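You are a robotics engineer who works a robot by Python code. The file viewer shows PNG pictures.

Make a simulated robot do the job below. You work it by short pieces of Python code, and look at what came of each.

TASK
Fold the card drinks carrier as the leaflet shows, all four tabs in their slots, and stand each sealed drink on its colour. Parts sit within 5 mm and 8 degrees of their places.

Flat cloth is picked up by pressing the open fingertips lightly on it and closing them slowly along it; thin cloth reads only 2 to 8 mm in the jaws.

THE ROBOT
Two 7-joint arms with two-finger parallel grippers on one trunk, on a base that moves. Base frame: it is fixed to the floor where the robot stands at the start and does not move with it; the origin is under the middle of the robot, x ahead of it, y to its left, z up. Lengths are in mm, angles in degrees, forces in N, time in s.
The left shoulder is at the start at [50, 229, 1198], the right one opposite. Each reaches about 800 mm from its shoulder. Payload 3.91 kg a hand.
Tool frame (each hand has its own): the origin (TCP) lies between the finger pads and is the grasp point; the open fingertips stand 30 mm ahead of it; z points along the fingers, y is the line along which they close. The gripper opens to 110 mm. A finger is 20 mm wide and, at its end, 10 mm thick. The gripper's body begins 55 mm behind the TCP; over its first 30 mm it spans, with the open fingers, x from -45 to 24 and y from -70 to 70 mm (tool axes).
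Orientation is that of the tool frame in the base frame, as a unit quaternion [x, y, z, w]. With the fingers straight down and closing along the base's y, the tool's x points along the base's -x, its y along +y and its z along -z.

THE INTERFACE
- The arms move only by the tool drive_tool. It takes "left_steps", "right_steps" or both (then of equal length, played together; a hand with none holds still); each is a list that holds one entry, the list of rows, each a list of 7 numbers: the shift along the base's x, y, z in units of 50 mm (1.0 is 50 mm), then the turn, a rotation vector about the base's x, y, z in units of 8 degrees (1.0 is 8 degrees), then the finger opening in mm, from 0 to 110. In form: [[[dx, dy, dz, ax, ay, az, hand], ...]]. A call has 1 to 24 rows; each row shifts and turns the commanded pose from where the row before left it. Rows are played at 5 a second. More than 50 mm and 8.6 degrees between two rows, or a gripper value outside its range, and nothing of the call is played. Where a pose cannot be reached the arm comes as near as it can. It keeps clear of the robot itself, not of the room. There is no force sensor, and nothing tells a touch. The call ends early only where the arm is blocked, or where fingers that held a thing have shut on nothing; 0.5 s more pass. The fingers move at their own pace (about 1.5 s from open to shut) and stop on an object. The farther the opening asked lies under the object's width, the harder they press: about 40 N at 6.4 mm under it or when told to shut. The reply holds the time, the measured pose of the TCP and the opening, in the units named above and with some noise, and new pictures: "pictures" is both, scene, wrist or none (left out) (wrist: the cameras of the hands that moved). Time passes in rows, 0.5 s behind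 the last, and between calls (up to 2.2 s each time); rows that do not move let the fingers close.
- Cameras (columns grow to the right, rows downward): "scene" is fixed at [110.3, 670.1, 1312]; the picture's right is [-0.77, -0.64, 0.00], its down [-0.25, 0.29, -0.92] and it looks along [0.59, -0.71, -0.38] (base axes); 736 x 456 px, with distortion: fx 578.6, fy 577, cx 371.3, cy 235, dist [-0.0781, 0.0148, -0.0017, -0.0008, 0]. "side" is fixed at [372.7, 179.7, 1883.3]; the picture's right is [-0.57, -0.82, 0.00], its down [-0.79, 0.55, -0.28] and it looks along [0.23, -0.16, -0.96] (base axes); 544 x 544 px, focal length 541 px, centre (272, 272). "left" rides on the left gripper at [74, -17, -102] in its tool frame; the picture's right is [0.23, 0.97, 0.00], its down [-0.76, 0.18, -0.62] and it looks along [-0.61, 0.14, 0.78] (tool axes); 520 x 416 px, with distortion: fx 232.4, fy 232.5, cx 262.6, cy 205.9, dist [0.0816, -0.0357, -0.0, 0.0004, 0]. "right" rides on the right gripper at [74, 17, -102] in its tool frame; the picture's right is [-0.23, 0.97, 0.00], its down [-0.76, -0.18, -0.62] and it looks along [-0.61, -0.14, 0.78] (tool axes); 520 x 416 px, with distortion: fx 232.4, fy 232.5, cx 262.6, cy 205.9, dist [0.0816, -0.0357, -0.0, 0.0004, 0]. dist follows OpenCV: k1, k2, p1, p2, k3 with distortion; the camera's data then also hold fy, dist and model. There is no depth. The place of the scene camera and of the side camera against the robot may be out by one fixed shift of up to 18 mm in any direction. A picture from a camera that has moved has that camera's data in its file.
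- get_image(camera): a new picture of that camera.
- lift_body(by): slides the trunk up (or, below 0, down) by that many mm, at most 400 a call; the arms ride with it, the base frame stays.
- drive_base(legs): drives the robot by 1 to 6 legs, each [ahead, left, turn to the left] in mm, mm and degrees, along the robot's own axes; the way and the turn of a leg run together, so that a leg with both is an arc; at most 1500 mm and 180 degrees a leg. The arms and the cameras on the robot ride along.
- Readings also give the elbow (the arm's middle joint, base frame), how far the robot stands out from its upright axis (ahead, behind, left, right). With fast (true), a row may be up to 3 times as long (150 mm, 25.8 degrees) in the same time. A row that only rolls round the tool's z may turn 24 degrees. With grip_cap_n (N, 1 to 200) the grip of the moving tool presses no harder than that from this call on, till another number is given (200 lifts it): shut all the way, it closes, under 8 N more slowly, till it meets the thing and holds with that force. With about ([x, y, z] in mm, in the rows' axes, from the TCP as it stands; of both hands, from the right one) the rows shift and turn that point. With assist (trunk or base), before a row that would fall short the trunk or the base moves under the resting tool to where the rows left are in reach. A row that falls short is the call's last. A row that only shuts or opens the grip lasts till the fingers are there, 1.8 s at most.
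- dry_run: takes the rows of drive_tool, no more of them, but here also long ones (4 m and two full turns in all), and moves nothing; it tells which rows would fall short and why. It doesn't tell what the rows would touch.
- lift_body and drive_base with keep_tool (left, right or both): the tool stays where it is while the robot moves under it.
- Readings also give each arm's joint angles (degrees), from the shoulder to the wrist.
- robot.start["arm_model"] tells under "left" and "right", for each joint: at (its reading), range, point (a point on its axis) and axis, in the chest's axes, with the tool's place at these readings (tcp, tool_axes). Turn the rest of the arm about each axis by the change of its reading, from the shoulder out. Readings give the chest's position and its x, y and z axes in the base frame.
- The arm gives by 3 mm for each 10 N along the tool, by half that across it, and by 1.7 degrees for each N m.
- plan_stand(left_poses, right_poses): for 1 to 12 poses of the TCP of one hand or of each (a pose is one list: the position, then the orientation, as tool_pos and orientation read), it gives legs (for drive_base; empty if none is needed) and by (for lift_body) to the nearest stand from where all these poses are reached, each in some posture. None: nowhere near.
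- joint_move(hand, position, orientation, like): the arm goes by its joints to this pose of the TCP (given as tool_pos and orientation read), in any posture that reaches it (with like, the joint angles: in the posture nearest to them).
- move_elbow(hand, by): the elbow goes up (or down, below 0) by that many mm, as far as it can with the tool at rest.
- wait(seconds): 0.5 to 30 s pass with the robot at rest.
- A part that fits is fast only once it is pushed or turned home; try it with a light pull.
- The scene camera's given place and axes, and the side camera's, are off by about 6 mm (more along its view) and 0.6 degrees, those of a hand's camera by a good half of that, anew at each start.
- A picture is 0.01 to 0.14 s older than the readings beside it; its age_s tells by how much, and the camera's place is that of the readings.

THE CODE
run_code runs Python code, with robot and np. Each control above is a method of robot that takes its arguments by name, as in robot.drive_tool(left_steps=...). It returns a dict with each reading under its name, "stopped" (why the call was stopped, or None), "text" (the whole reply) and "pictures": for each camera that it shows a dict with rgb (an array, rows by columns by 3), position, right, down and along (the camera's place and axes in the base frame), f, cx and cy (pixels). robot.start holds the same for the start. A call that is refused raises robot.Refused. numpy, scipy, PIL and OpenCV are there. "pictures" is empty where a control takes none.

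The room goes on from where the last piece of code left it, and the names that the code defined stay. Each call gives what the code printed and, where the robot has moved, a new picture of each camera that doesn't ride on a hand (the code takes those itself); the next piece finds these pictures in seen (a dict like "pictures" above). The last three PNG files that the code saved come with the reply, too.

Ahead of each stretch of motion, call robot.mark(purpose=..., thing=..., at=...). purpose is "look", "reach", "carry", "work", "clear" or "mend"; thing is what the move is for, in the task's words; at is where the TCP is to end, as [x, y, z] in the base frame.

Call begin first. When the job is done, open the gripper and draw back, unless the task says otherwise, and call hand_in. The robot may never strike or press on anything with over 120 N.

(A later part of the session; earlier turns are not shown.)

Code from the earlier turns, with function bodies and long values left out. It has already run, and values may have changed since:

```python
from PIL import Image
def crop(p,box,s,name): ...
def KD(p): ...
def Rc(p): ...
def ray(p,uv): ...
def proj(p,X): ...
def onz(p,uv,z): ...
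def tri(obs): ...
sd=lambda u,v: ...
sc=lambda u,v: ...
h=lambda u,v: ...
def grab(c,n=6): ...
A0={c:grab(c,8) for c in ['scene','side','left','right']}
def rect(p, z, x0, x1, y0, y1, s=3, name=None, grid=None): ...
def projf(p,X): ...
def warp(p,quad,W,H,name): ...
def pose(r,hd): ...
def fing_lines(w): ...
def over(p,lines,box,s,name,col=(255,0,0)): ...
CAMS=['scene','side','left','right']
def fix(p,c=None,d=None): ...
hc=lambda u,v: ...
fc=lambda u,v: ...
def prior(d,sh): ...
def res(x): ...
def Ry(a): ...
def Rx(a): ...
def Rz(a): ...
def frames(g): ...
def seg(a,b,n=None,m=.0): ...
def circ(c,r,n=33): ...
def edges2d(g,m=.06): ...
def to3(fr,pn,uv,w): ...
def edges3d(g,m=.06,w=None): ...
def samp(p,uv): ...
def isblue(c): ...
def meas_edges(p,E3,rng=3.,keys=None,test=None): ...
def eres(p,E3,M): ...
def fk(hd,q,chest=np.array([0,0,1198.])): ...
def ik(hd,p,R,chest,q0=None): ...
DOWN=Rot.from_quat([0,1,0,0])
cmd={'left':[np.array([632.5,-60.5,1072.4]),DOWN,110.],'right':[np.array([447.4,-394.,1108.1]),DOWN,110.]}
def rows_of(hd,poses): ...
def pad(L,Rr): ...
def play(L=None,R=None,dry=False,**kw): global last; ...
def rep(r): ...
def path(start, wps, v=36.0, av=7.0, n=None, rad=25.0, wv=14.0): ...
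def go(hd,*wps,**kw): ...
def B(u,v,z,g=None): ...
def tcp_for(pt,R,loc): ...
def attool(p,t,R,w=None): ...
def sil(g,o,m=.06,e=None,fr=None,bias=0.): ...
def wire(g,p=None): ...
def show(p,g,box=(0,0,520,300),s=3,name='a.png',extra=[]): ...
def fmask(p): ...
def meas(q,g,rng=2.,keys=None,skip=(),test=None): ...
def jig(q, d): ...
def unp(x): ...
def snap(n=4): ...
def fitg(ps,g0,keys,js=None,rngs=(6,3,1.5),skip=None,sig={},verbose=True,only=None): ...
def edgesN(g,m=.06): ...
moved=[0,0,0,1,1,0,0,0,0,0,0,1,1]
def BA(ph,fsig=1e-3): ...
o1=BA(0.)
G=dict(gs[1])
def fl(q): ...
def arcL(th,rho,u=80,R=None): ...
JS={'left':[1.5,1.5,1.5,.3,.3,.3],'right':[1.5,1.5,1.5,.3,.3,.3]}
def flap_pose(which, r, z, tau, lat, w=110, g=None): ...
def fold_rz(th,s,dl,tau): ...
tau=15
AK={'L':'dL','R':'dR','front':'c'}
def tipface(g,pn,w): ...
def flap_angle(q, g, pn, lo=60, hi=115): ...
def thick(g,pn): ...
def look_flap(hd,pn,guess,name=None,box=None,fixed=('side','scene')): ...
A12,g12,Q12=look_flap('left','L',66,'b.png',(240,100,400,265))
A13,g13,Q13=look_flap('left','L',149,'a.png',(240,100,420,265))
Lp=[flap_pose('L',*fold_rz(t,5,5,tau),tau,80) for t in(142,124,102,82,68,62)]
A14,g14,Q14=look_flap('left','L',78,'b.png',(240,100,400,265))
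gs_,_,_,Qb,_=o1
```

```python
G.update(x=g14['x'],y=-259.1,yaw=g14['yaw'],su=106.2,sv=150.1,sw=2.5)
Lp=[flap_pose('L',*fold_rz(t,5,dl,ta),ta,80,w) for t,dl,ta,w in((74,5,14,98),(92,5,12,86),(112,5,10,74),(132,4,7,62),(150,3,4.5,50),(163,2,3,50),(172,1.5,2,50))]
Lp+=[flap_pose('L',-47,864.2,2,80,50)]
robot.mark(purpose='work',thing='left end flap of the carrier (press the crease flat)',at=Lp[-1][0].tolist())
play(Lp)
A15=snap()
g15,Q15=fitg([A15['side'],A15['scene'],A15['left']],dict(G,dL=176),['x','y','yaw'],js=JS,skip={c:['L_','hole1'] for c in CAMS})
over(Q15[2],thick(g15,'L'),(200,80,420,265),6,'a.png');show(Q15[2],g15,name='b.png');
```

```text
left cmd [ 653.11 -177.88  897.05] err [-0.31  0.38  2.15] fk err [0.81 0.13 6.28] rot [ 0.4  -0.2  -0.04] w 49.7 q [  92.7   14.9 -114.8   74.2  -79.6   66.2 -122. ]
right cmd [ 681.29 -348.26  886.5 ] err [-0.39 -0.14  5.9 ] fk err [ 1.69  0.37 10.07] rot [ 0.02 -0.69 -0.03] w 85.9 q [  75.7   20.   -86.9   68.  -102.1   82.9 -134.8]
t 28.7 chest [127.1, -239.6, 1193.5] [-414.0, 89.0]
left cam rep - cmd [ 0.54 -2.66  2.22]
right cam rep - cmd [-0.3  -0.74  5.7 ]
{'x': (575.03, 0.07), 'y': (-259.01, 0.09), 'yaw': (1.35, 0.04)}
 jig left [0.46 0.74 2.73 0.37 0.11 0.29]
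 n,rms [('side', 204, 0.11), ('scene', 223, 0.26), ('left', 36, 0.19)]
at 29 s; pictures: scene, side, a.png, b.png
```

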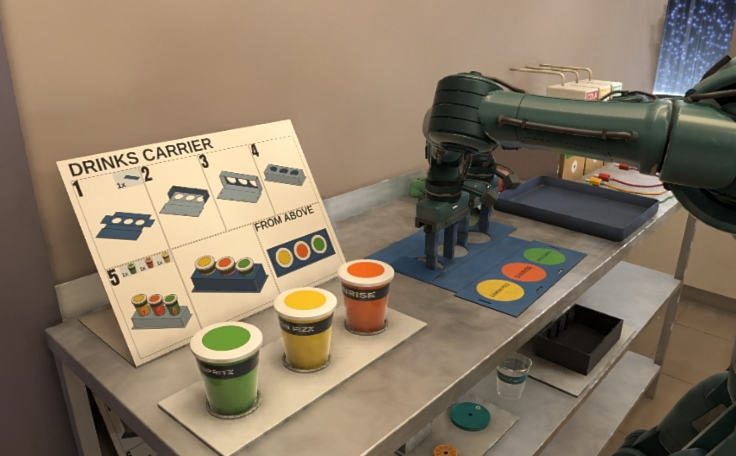

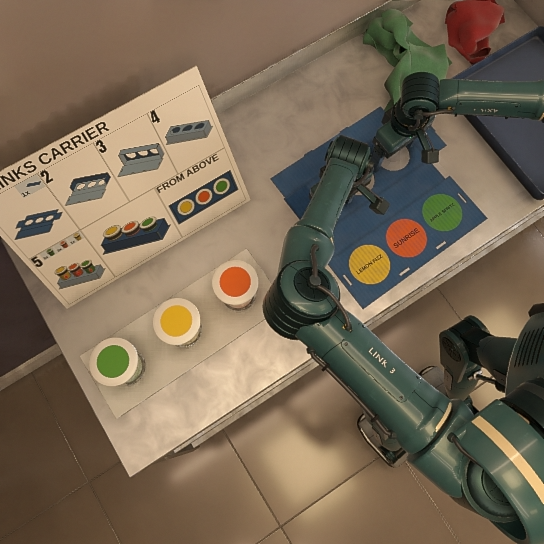

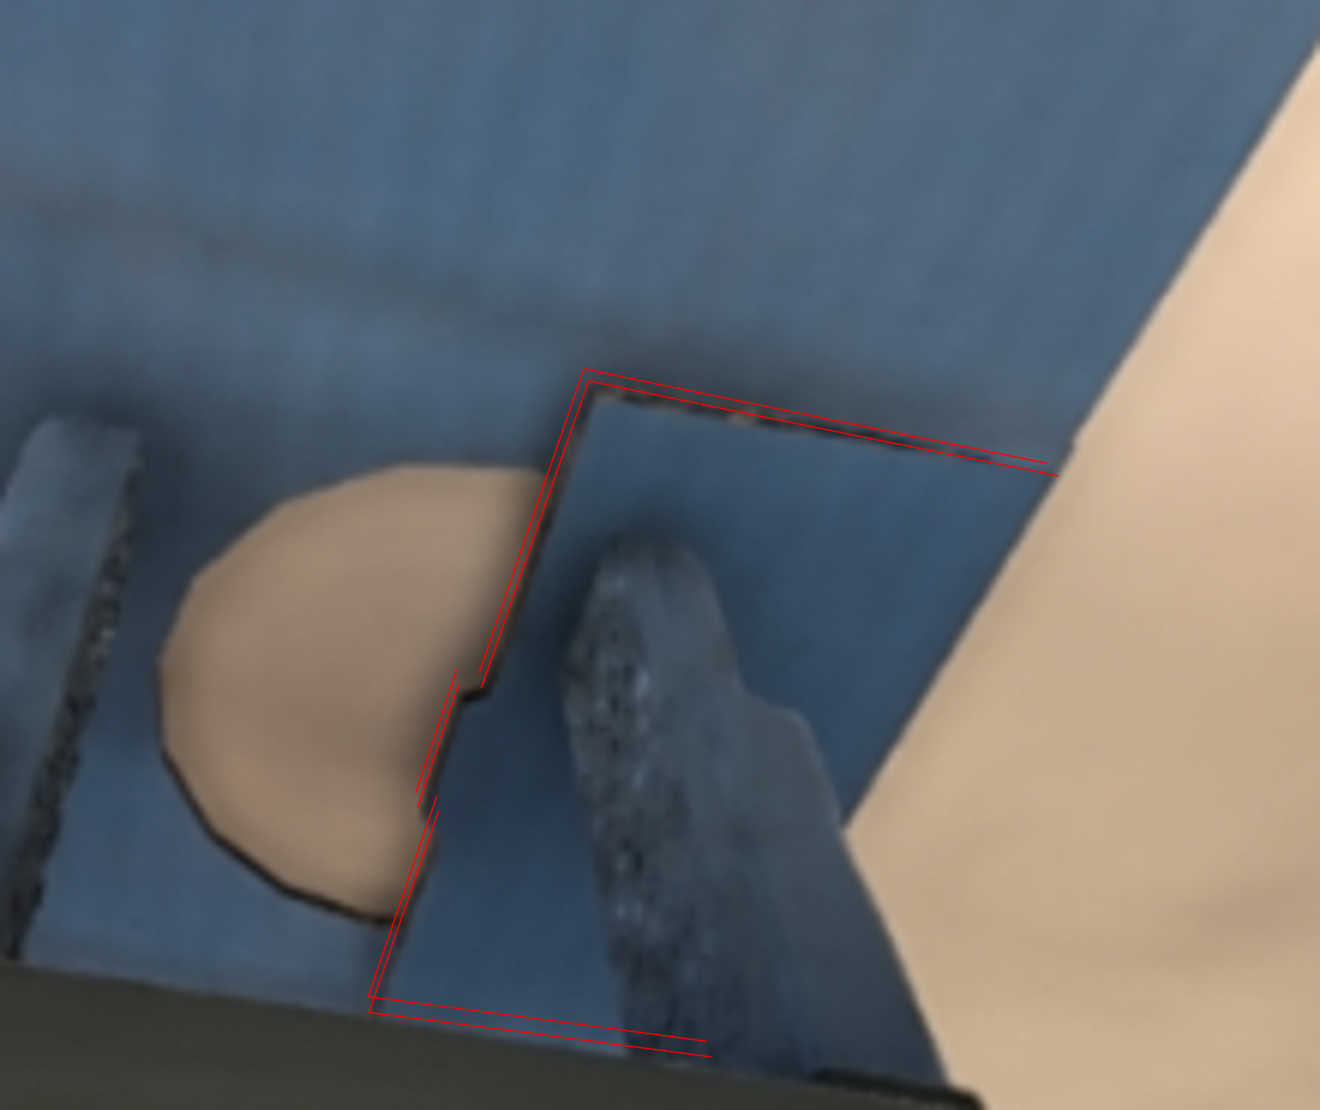

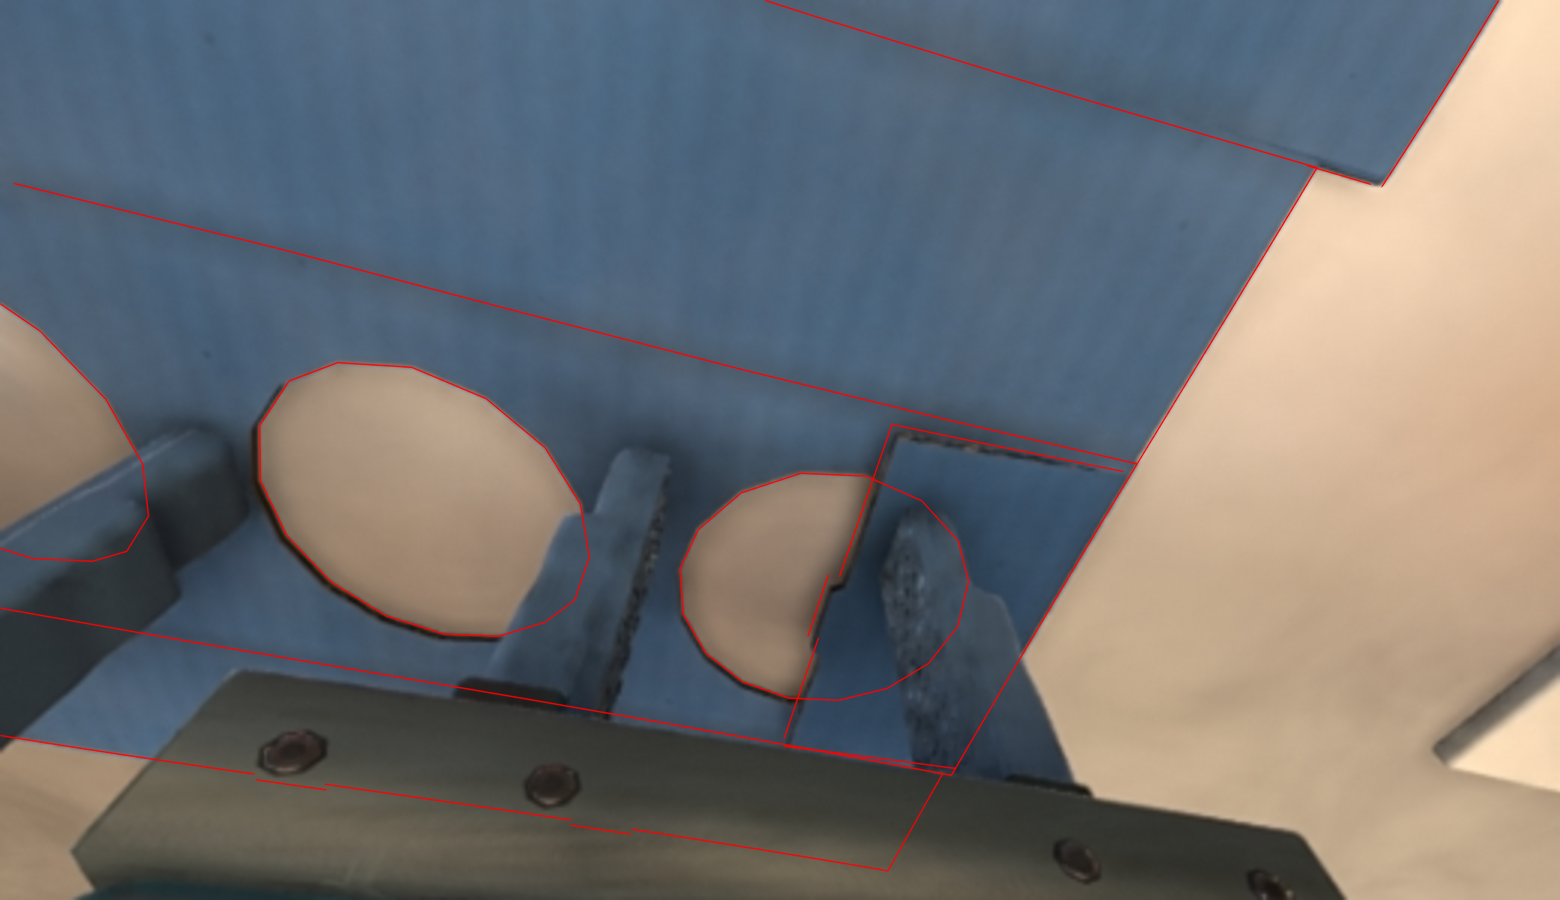

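```python
def side_angle(q,g,pn,key,lo=160,hi=182):
    # centre of the brown cut edge
    an=np.arange(lo,hi,.1); e=edgesN(g,.04)[key][1]; e=seg(e[0]*.6+e[-1]*.4,e[-1],30); out=[]; mk=fmask(q)
    for a in an:
        uv=projf(q,to3(frames(dict(g,**{AK[pn]:a})),pn,e,0)); c=samp(q,uv); out.append(np.mean((c[:,0]-c[:,2])/(c[:,0]+c[:,2]+20)))
    out=np.array(out)-np.min(out); j=out.argmax(); wj=np.maximum(out-out[j]*.7,0)
    return float((an*wj).sum()/wj.sum()),float(out[j])
print(side_angle(Q13[2],g13,'L','L_near',140,160),side_angle(Q15[2],g15,'L','L_near'),flap_angle(Q15[2],g15,'L',160,182))
a=side_angle(Q15[2],g15,'L','L_near')[0]
over(Q15[2],thick(dict(g15,dL=a),'L'),(250,120,400,265),9,'a.png');
```

```text
(151.02546057821604, 0.2615366280078888) (173.92801658029956, 0.19153934717178345) (172.35555838225036, 0.1891251504421234)
at 29 s; pictures: a.png
```

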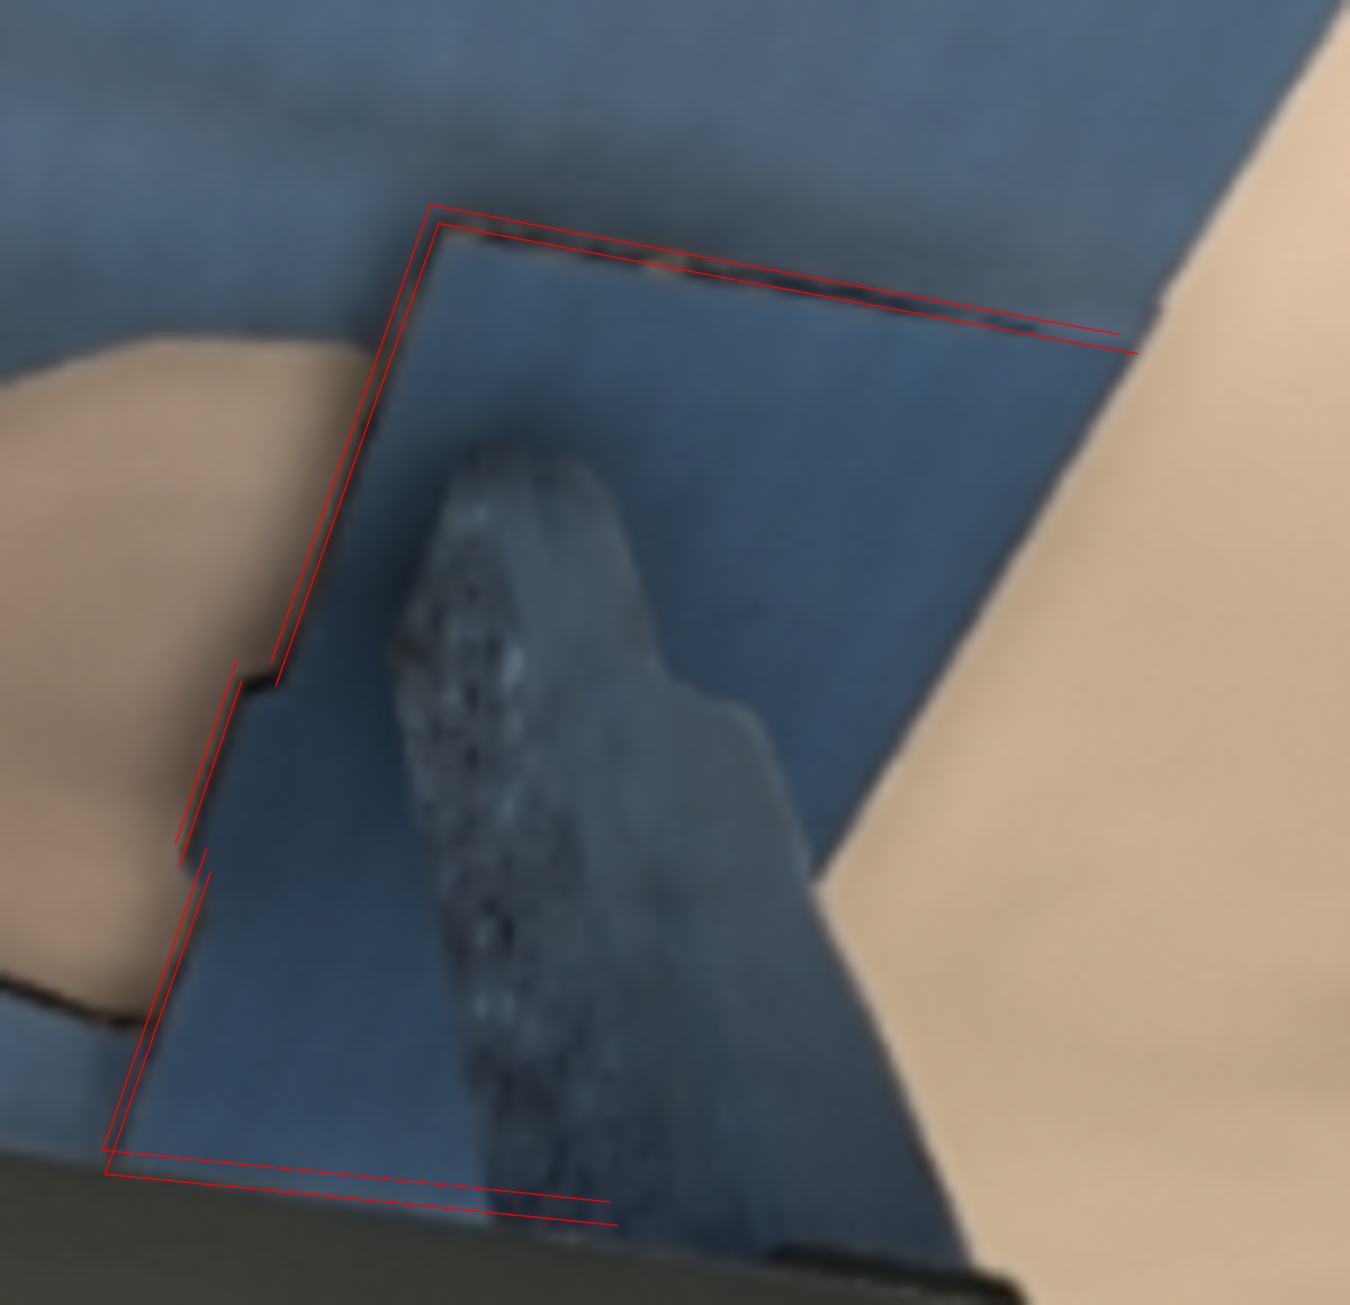

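```python
Lp=[flap_pose('L',-47,z,2,80,50) for z in(862.5,861.2)]
play(Lp)
A16=snap()
g16,Q16=fitg([A16['side'],A16['scene'],attool(A16['left'],cmd['left'][0]+[0,0,4.5],cmd['left'][1],50)],dict(G,dL=174),['x','y','yaw'],js=JS,skip={c:['L_','hole1'] for c in CAMS})
print(side_angle(Q16[2],g16,'L','L_near'),flap_angle(Q16[2],g16,'L',160,182))
over(Q16[2],thick(g16,'L'),(200,80,420,265),6,'a.png');
```

```text
left cmd [ 653.11 -177.88  894.05] err [-0.31  0.38  4.95] fk err [1.23 0.34 8.87] rot [ 0.4  -0.31  0.08] w 49.6 q [  92.7   14.8 -114.9   74.1  -79.7   66.2 -121.9]
right cmd [ 681.29 -348.26  886.5 ] err [-0.39 -0.14  5.8 ] fk err [ 2.06  0.68 10.02] rot [ 0.02 -0.69 -0.03] w 85.9 q [  75.7   19.9  -86.9   67.9 -102.2   82.9 -134.8]
t 29.6 chest [126.9, -239.6, 1193.5] [-414.0, 89.0]
left cam rep - cmd [ 0.44 -2.86  4.92]
right cam rep - cmd [-0.4  -0.74  5.5 ]
{'x': (575.07, 0.07), 'y': (-259.11, 0.09), 'yaw': (1.36, 0.04)}
 jig left [ 0.39  0.59  1.13  0.46 -0.07  0.34]
 n,rms [('side', 201, 0.11), ('scene', 224, 0.24), ('left', 33, 0.21)]
(173.95240983520523, 0.1889287382364273) (172.34754297472645, 0.18901853263378143)
at 30 s; pictures: scene, side, a.png
```

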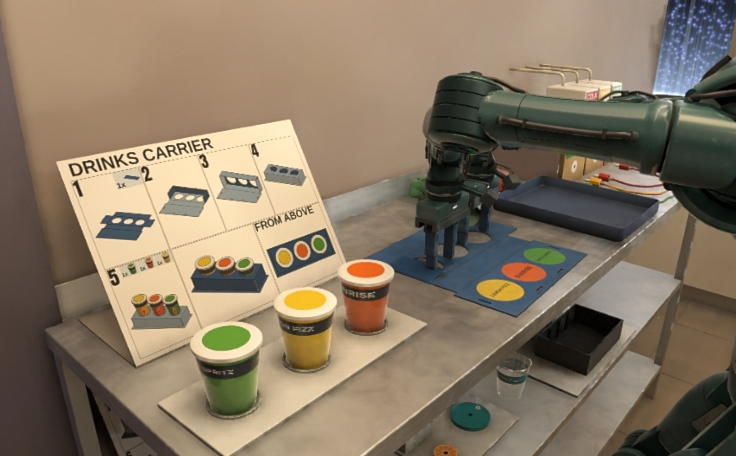

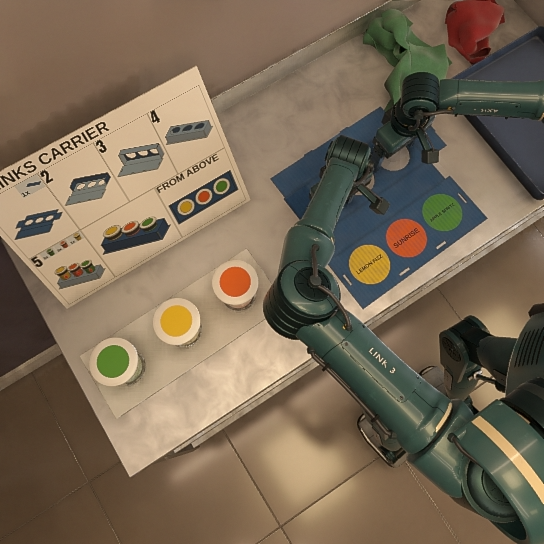

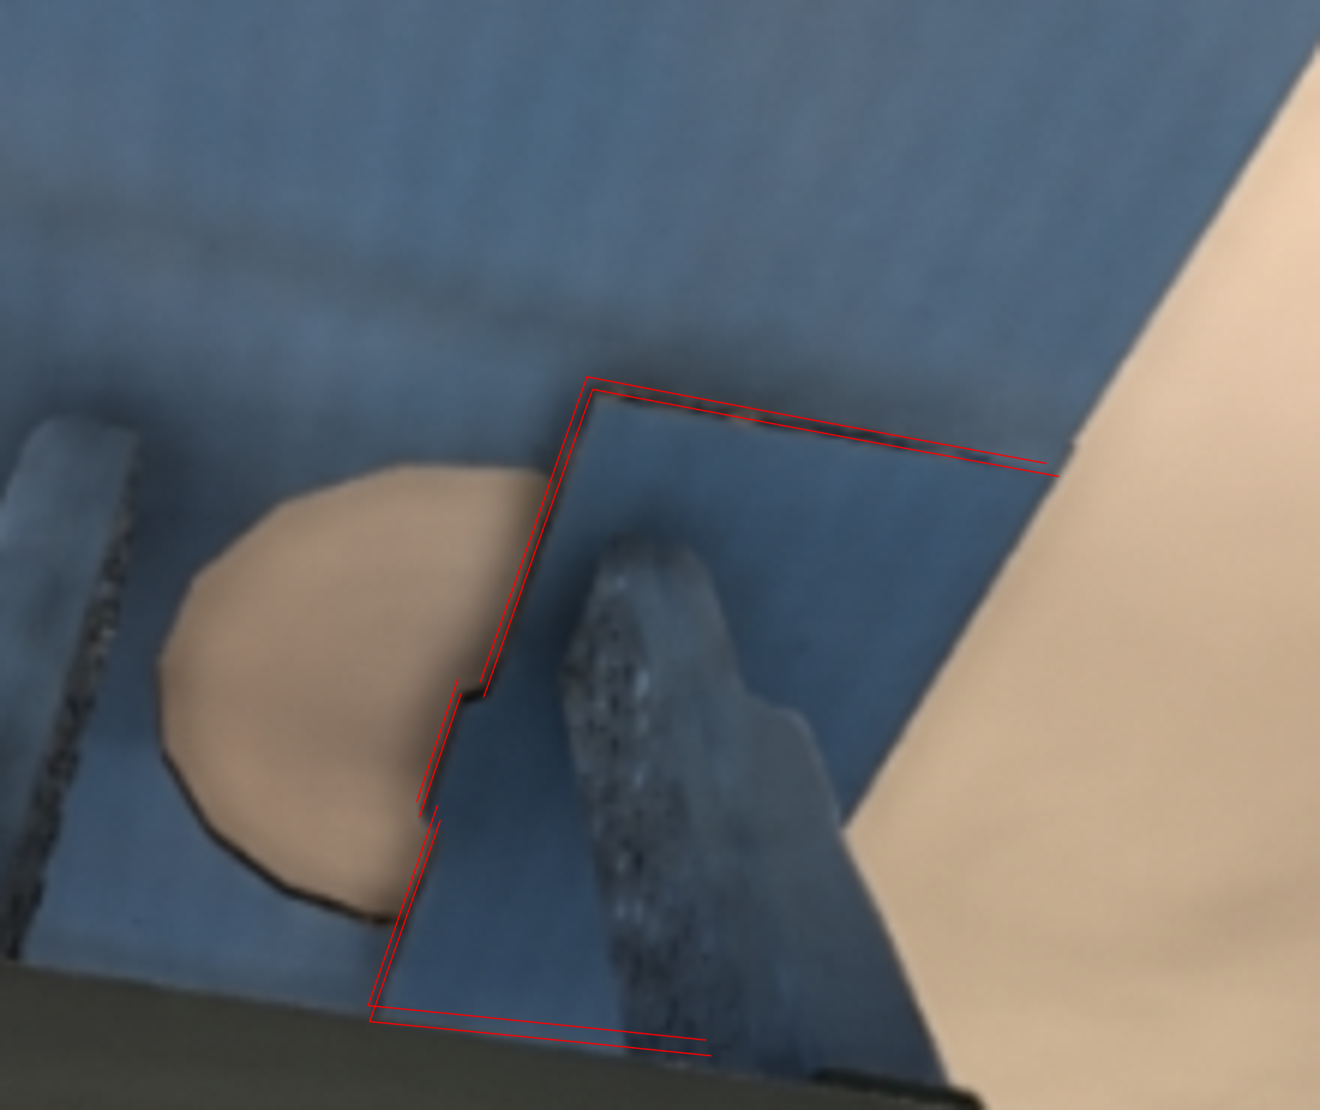

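```python
G.update(x=575.07,y=-259.1,yaw=1.36,dL=172.3)
p=np.array([712,-425,965.])
robot.mark(purpose='reach',thing='green cloth on the corner of the carrier',at=p.tolist())
play(None,go('right',(cmd['right'][0]+[0,0,35],),(p,DOWN,85)))
A17=snap()
g17,Q17=fitg([A17['side'],A17['scene'],A17['right']],G,['x','y','yaw'],js=JS,skip={c:['L_','hole1'] for c in CAMS})
show(Q17[2],g17,(0,30,520,330),name='a.png');show(Q17[1],g17,(400,155,560,275),8,name='b.png');show(Q17[0],g17,(320,0,500,180),6,name='c.png');
```

```text
left cmd [ 653.11 -177.88  894.05] err [-0.21  0.28  4.95] fk err [1.28 1.11 9.61] rot [ 0.63 -0.31  0.08] w 49.6 q [  92.8   14.9 -114.9   74.2  -79.7   66.3 -121.8]
right cmd [ 712. -425.  965.] err [-2.1 -0.6 -0.3] fk err [-0.85  0.04  3.74] rot [ 0.    0.   -0.23] w 85.9 q [  82.4   27.1  -83.7   65.4  -97.3   89.8 -141.9]
t 31.4 chest [127.6, -239.7, 1193.3] [-414.0, 89.0]
left cam rep - cmd [ 1.14 -1.26  5.22]
right cam rep - cmd [-2.1 -1.2  1.5]
{'x': (575.04, 0.07), 'y': (-259.42, 0.09), 'yaw': (1.34, 0.03)}
 jig right [-0.54 -0.16 -1.17  0.11  0.18 -0.13]
 n,rms [('side', 242, 0.15), ('scene', 255, 0.31), ('right', 90, 0.11)]
at 31 s; pictures: scene, side, a.png, b.png, c.png
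```

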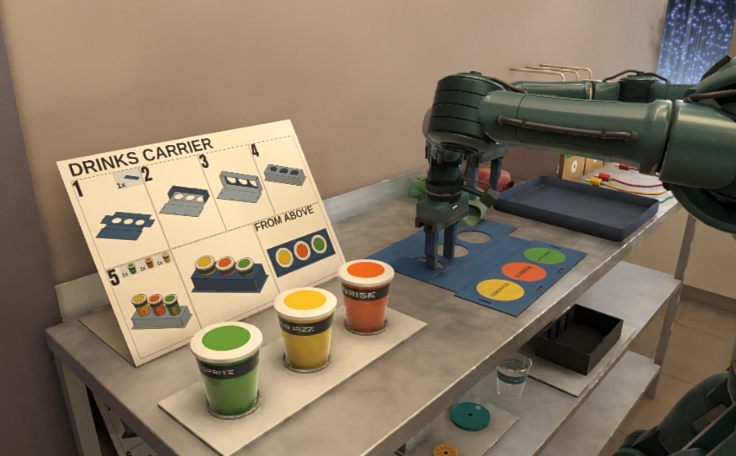

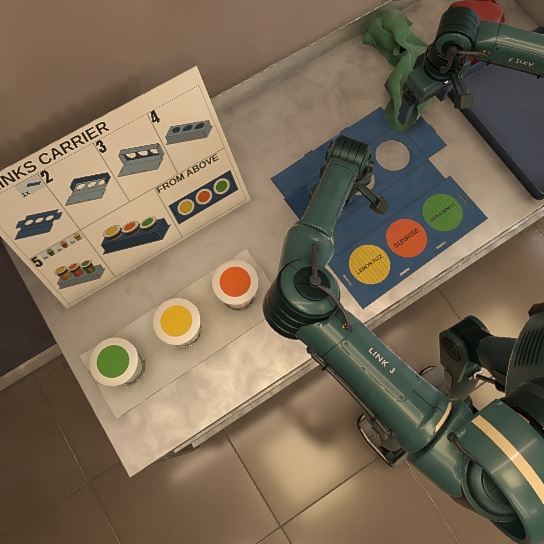

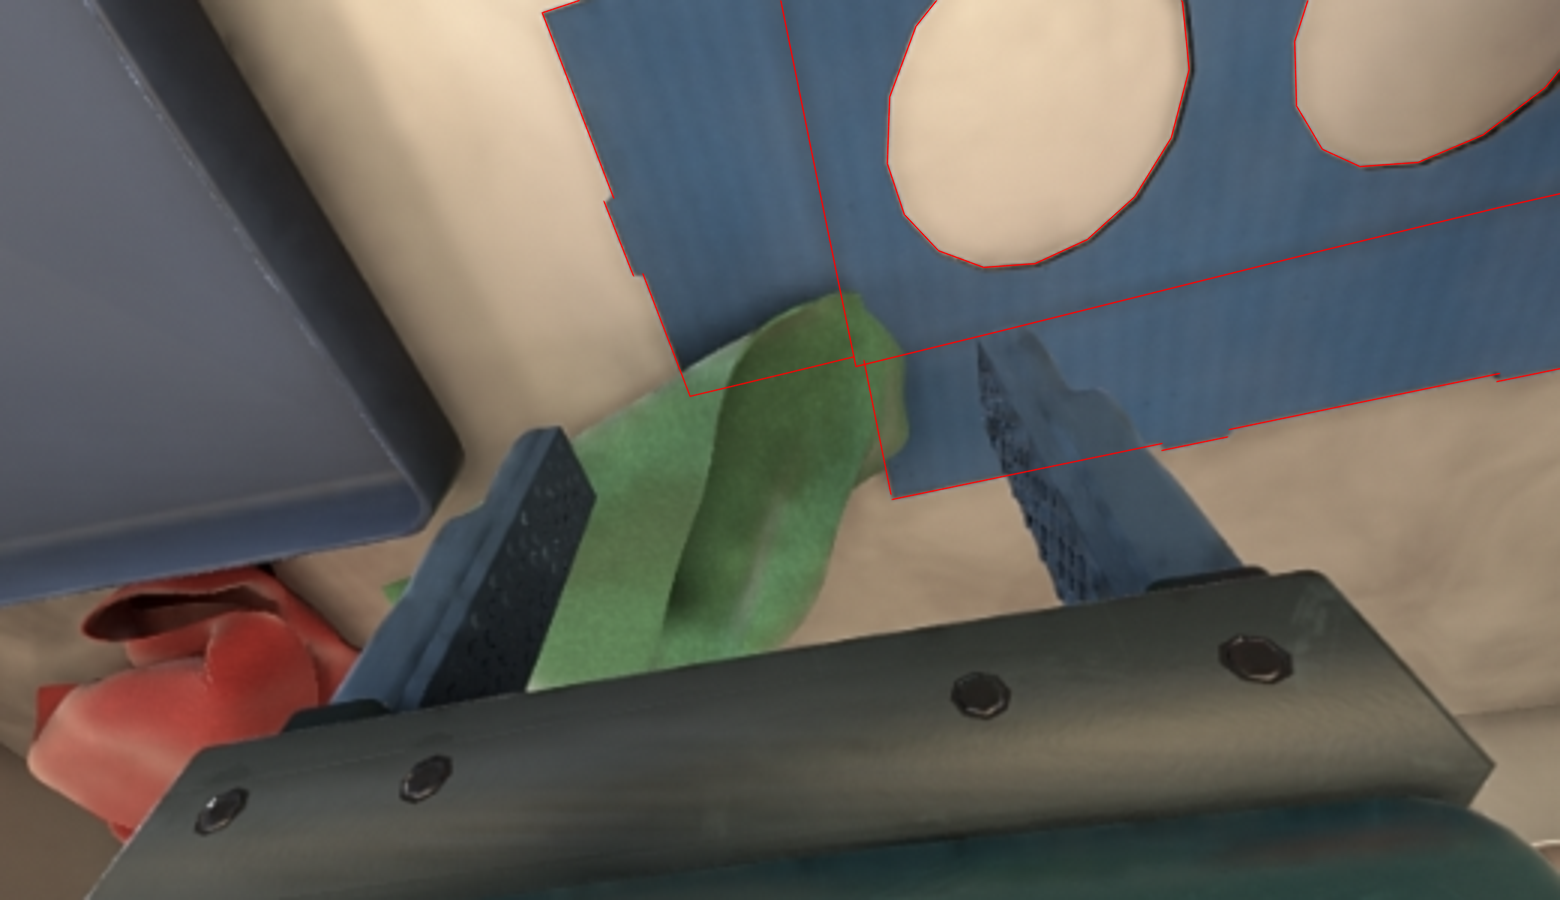

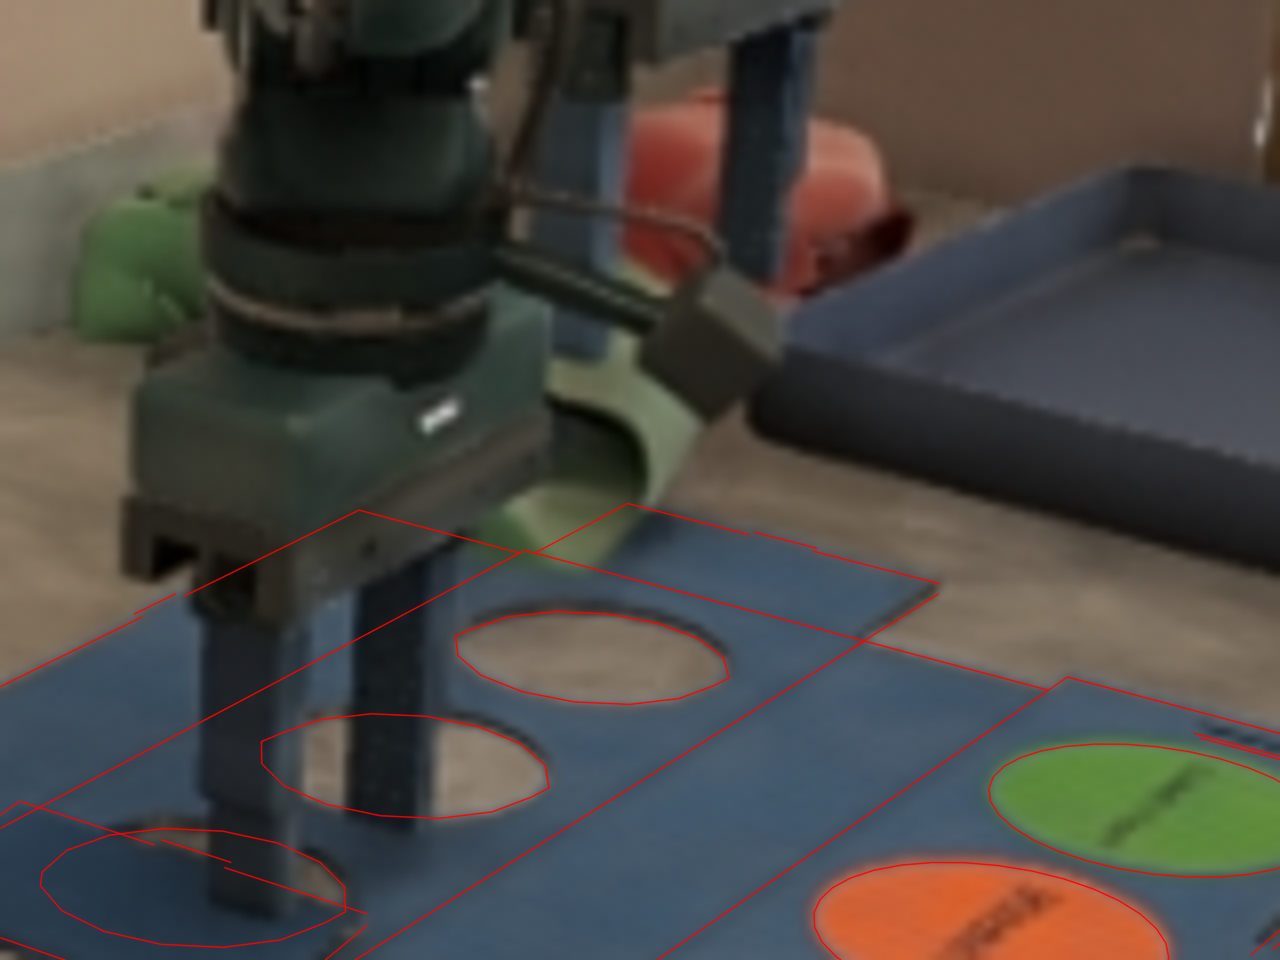

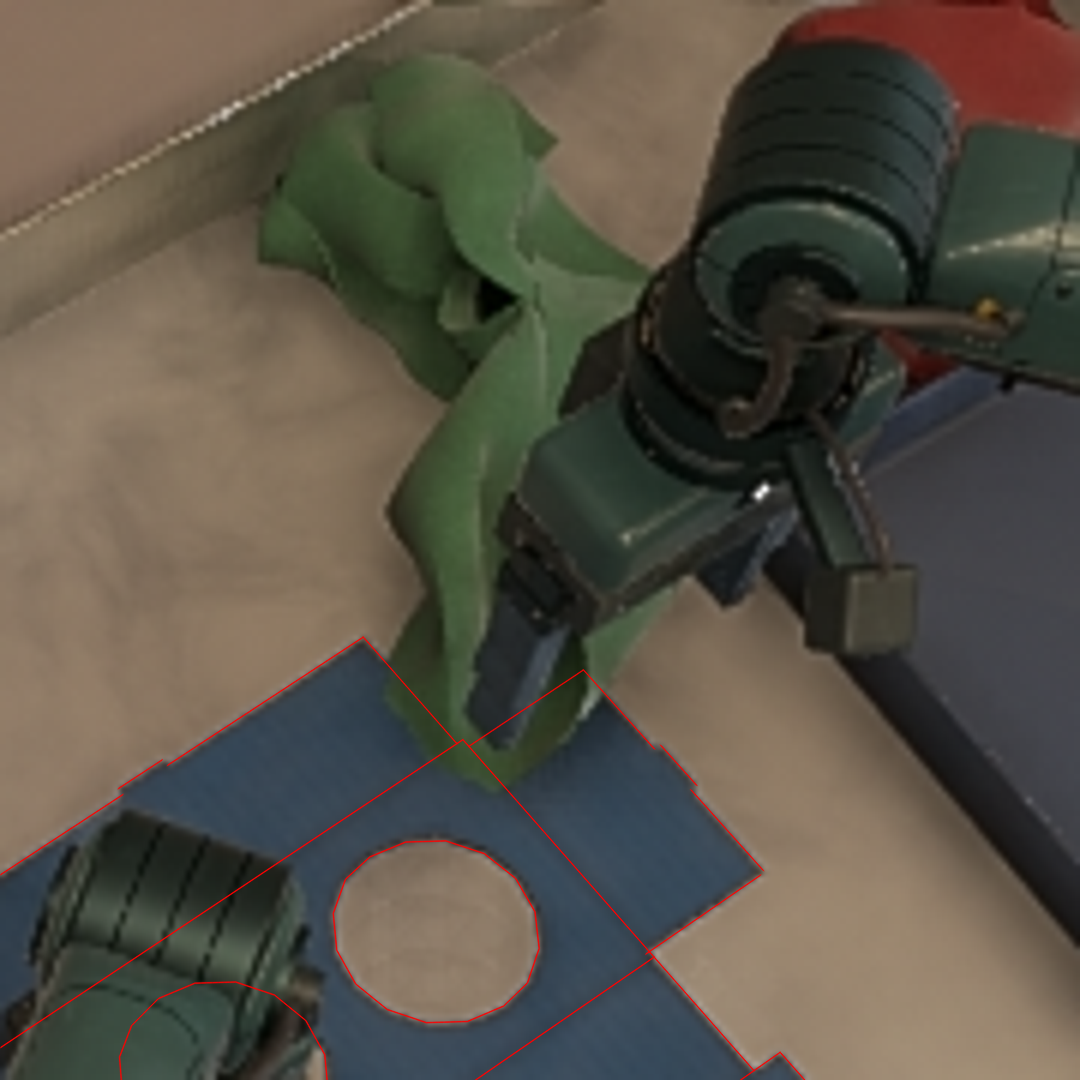

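```python
q=Q17[2]; hh=lambda u,v:(u/3,30+v/3); s6=lambda u,v:(320+u/6,v/6); c8=lambda u,v:(400+u/8,155+v/8)
print('tip',tri([(q,hh(858,293)),(Q17[0],s6(497,792)),(Q17[1],c8(588,572))]))
print('left',tri([(q,hh(908,445)),(Q17[0],s6(384,693))]))
print('left2',tri([(q,hh(820,590)),(Q17[0],s6(388,515))]))
print('right',tri([(q,hh(750,338)),(Q17[0],s6(583,705)),(Q17[1],c8(645,505))]))
for z in(862,875,890): print(z,[onz(q,hh(*a),z)[:2] for a in((690,365),(580,440),(900,345))])
a=rect(q,868,680,900,-580,-340,3,None,20); b=rect(Q17[0],868,680,900,-580,-340,3,None,20); c=rect(fix(A0['side']),868,680,900,-580,-340,3,None,20)
Image.fromarray(np.hstack([a,b,c])).save('a.png')
```

```text
tip (array([ 714.66, -401.8 ,  861.89]), array([0.62, 0.75, 0.33]))
left (array([ 768.68, -393.41,  862.37]), array([0.37, 0.37]))
left2 (array([ 822.7 , -435.09,  868.37]), array([0.8, 0.8]))
right (array([ 718.08, -437.14,  873.18]), array([3.65, 5.09, 2.04]))
862 [array([ 725.19, -455.66]), array([ 742.49, -499.48]), array([ 733.64, -391.64])]
875 [array([ 719.71, -452.42]), array([ 735.9 , -493.42]), array([ 727.61, -392.53])]
890 [array([ 713.38, -448.69]), array([ 728.28, -486.43]), array([ 720.66, -393.56])]
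at 31 s; pictures: none, as the robot has not moved
```

```python
Rc1=Rz(-35)*DOWN; pc=np.array([733,-417,895.5]); Rc2=Ry(-14)*Rc1; pc2=np.array([774,-459,908.])
Rp=go('right',(pc+[0,0,35],Rc1,95),(pc,))
play(None,Rp+path(list(Rp[-1]),[(pc2,Rc2)]),dry=True)
robot.mark(purpose='reach',thing='green cloth on the corner of the carrier',at=pc.tolist())
play(None,Rp+[(pc,Rc1,0)],grip_cap_n=15)
A18=snap()
show(A18['right'],G,(0,30,520,330),name='a.png');show(A18['scene'],G,(400,155,560,275),8,name='b.png');
```

```text
DRY every row is in reach
left cmd [ 653.11 -177.88  894.05] err [-0.71 -2.32  6.45] fk err [ 1.   -1.76  9.78] rot [ 0.17 -0.32 -0.15] w 49.3 q [  92.7   14.8 -114.7   74.2  -79.6   66.  -121.9]
right cmd [ 733.  -417.   895.5] err [-1.4  2.7  2.1] fk err [-0.62  3.28  5.31] rot [0.54 0.19 0.34] w 13.3 q [  76.6   19.8  -84.4   51.8 -100.    82.9 -113.4]
t 39.5 chest [127.4, -239.6, 1193.4] [-414.0, 89.0]
left cam rep - cmd [ 0.54 -2.26  4.82]
right cam rep - cmd [-1.83  0.23  0.7 ]
at 40 s; pictures: scene, side, a.png, b.png
```

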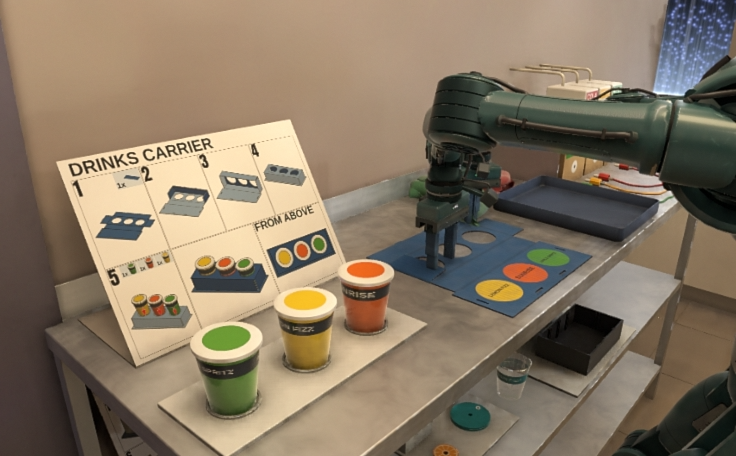

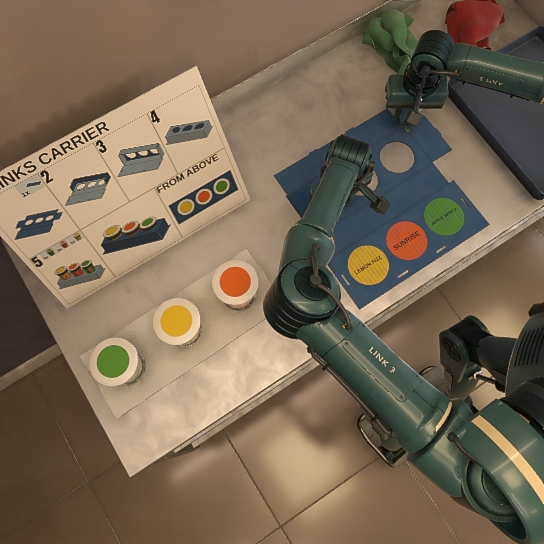

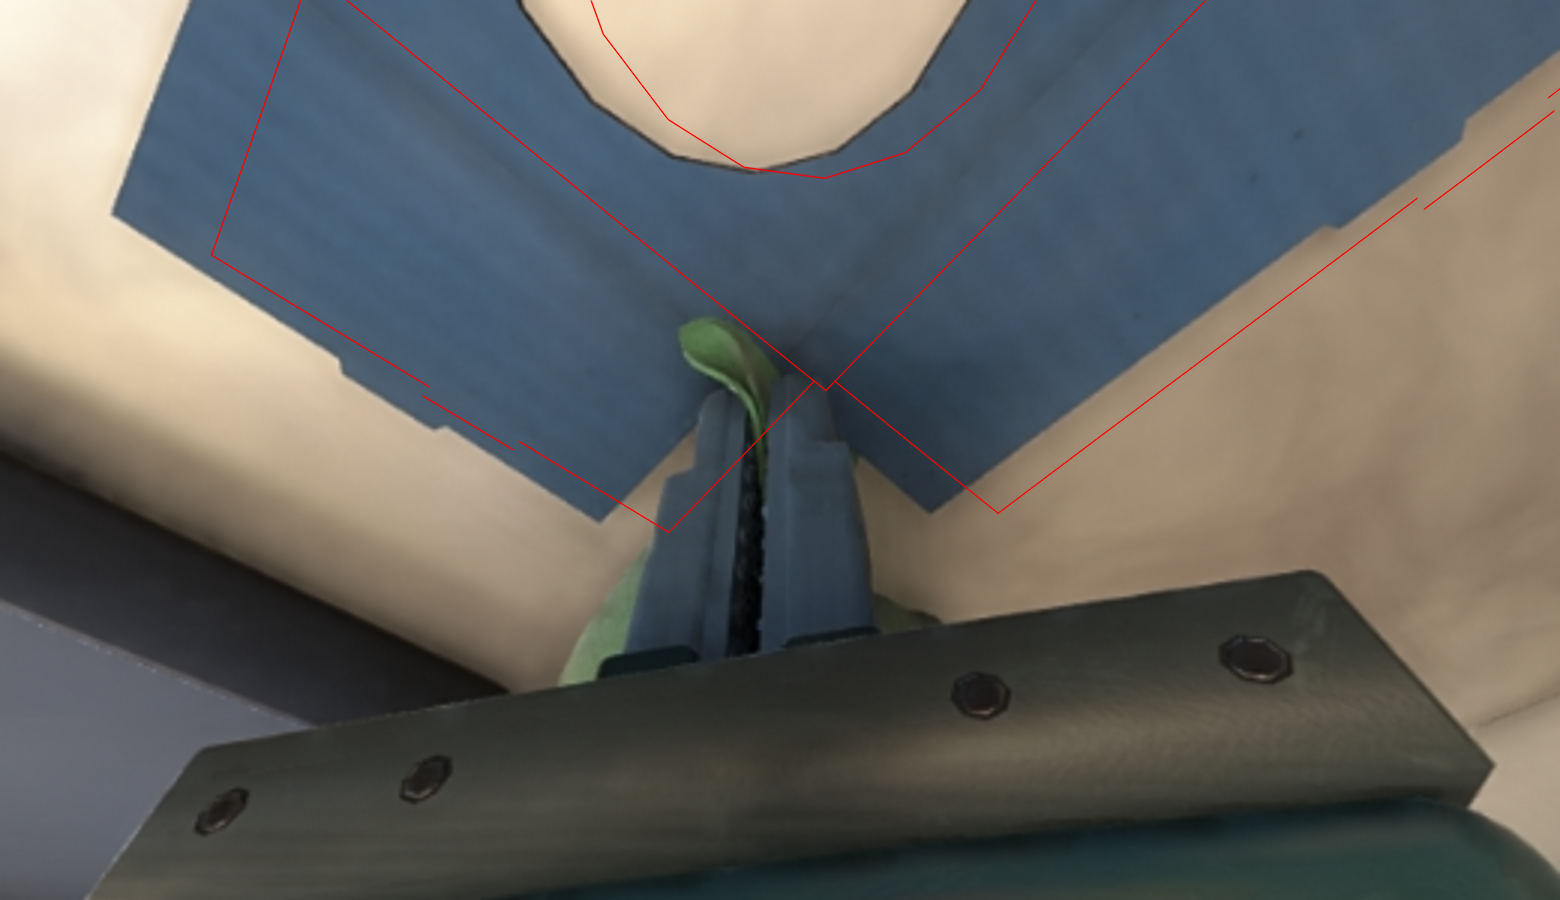

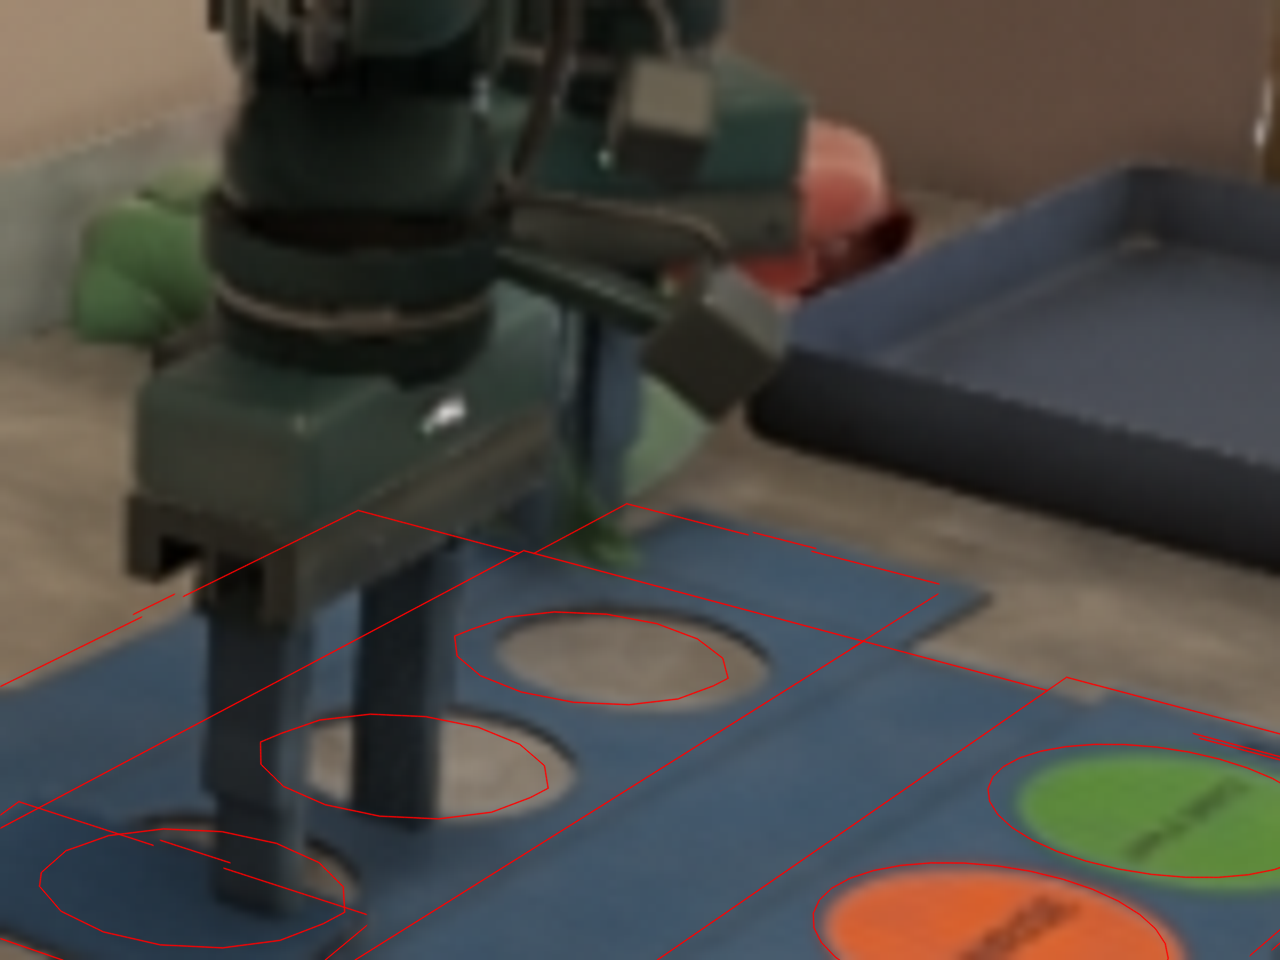

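```python
pc2=np.array([772,-461,909.])
robot.mark(purpose='carry',thing='green cloth (off the carrier, back to its place)',at=pc2.tolist())
play(None,go('right',(pc+[4,-4,20],),(pc2,Rc2),n=7,rad=12))
A19=snap()
g19,Q19=fitg([A19['side'],A19['scene']],dict(G,x=570,y=-262,yaw=-1),['x','y','yaw'],js=JS,skip={c:['L_','hole1'] for c in CAMS})
show(A19['right'],g19,(0,0,520,300),name='a.png');show(A19['scene'],g19,(400,155,560,275),8,name='b.png');show(Q19[0],g19,(320,0,500,180),6,name='c.png');
```

```text
left cmd [ 653.11 -177.88  894.05] err [-0.71 -0.82  3.75] fk err [ 1.52 -0.56  8.39] rot [ 0.28 -0.2  -0.04] w 49.6 q [  92.5   14.8 -114.7   73.9  -79.6   66.1 -122.2]
right cmd [ 772. -461.  909.] err [-1.3 -0.9  0.6] fk err [ 0.65 -0.78  5.29] rot [-0.11  0.19 -0.2 ] w 3.1 q [  77.2   26.7  -84.6   56.4 -106.6   71.5 -113.6]
t 42.1 chest [128.1, -239.8, 1192.9] [-414.0, 89.0]
left cam rep - cmd [ 1.24 -2.36  2.22]
right cam rep - cmd [ 1.43 -0.47  1.84]
{'x': (581.88, 0.07), 'y': (-275.18, 0.09), 'yaw': (1.45, 0.03)}
 n,rms [('side', 257, 0.14), ('scene', 257, 0.29)]
at 42 s; pictures: scene, side, a.png, b.png, c.png
```

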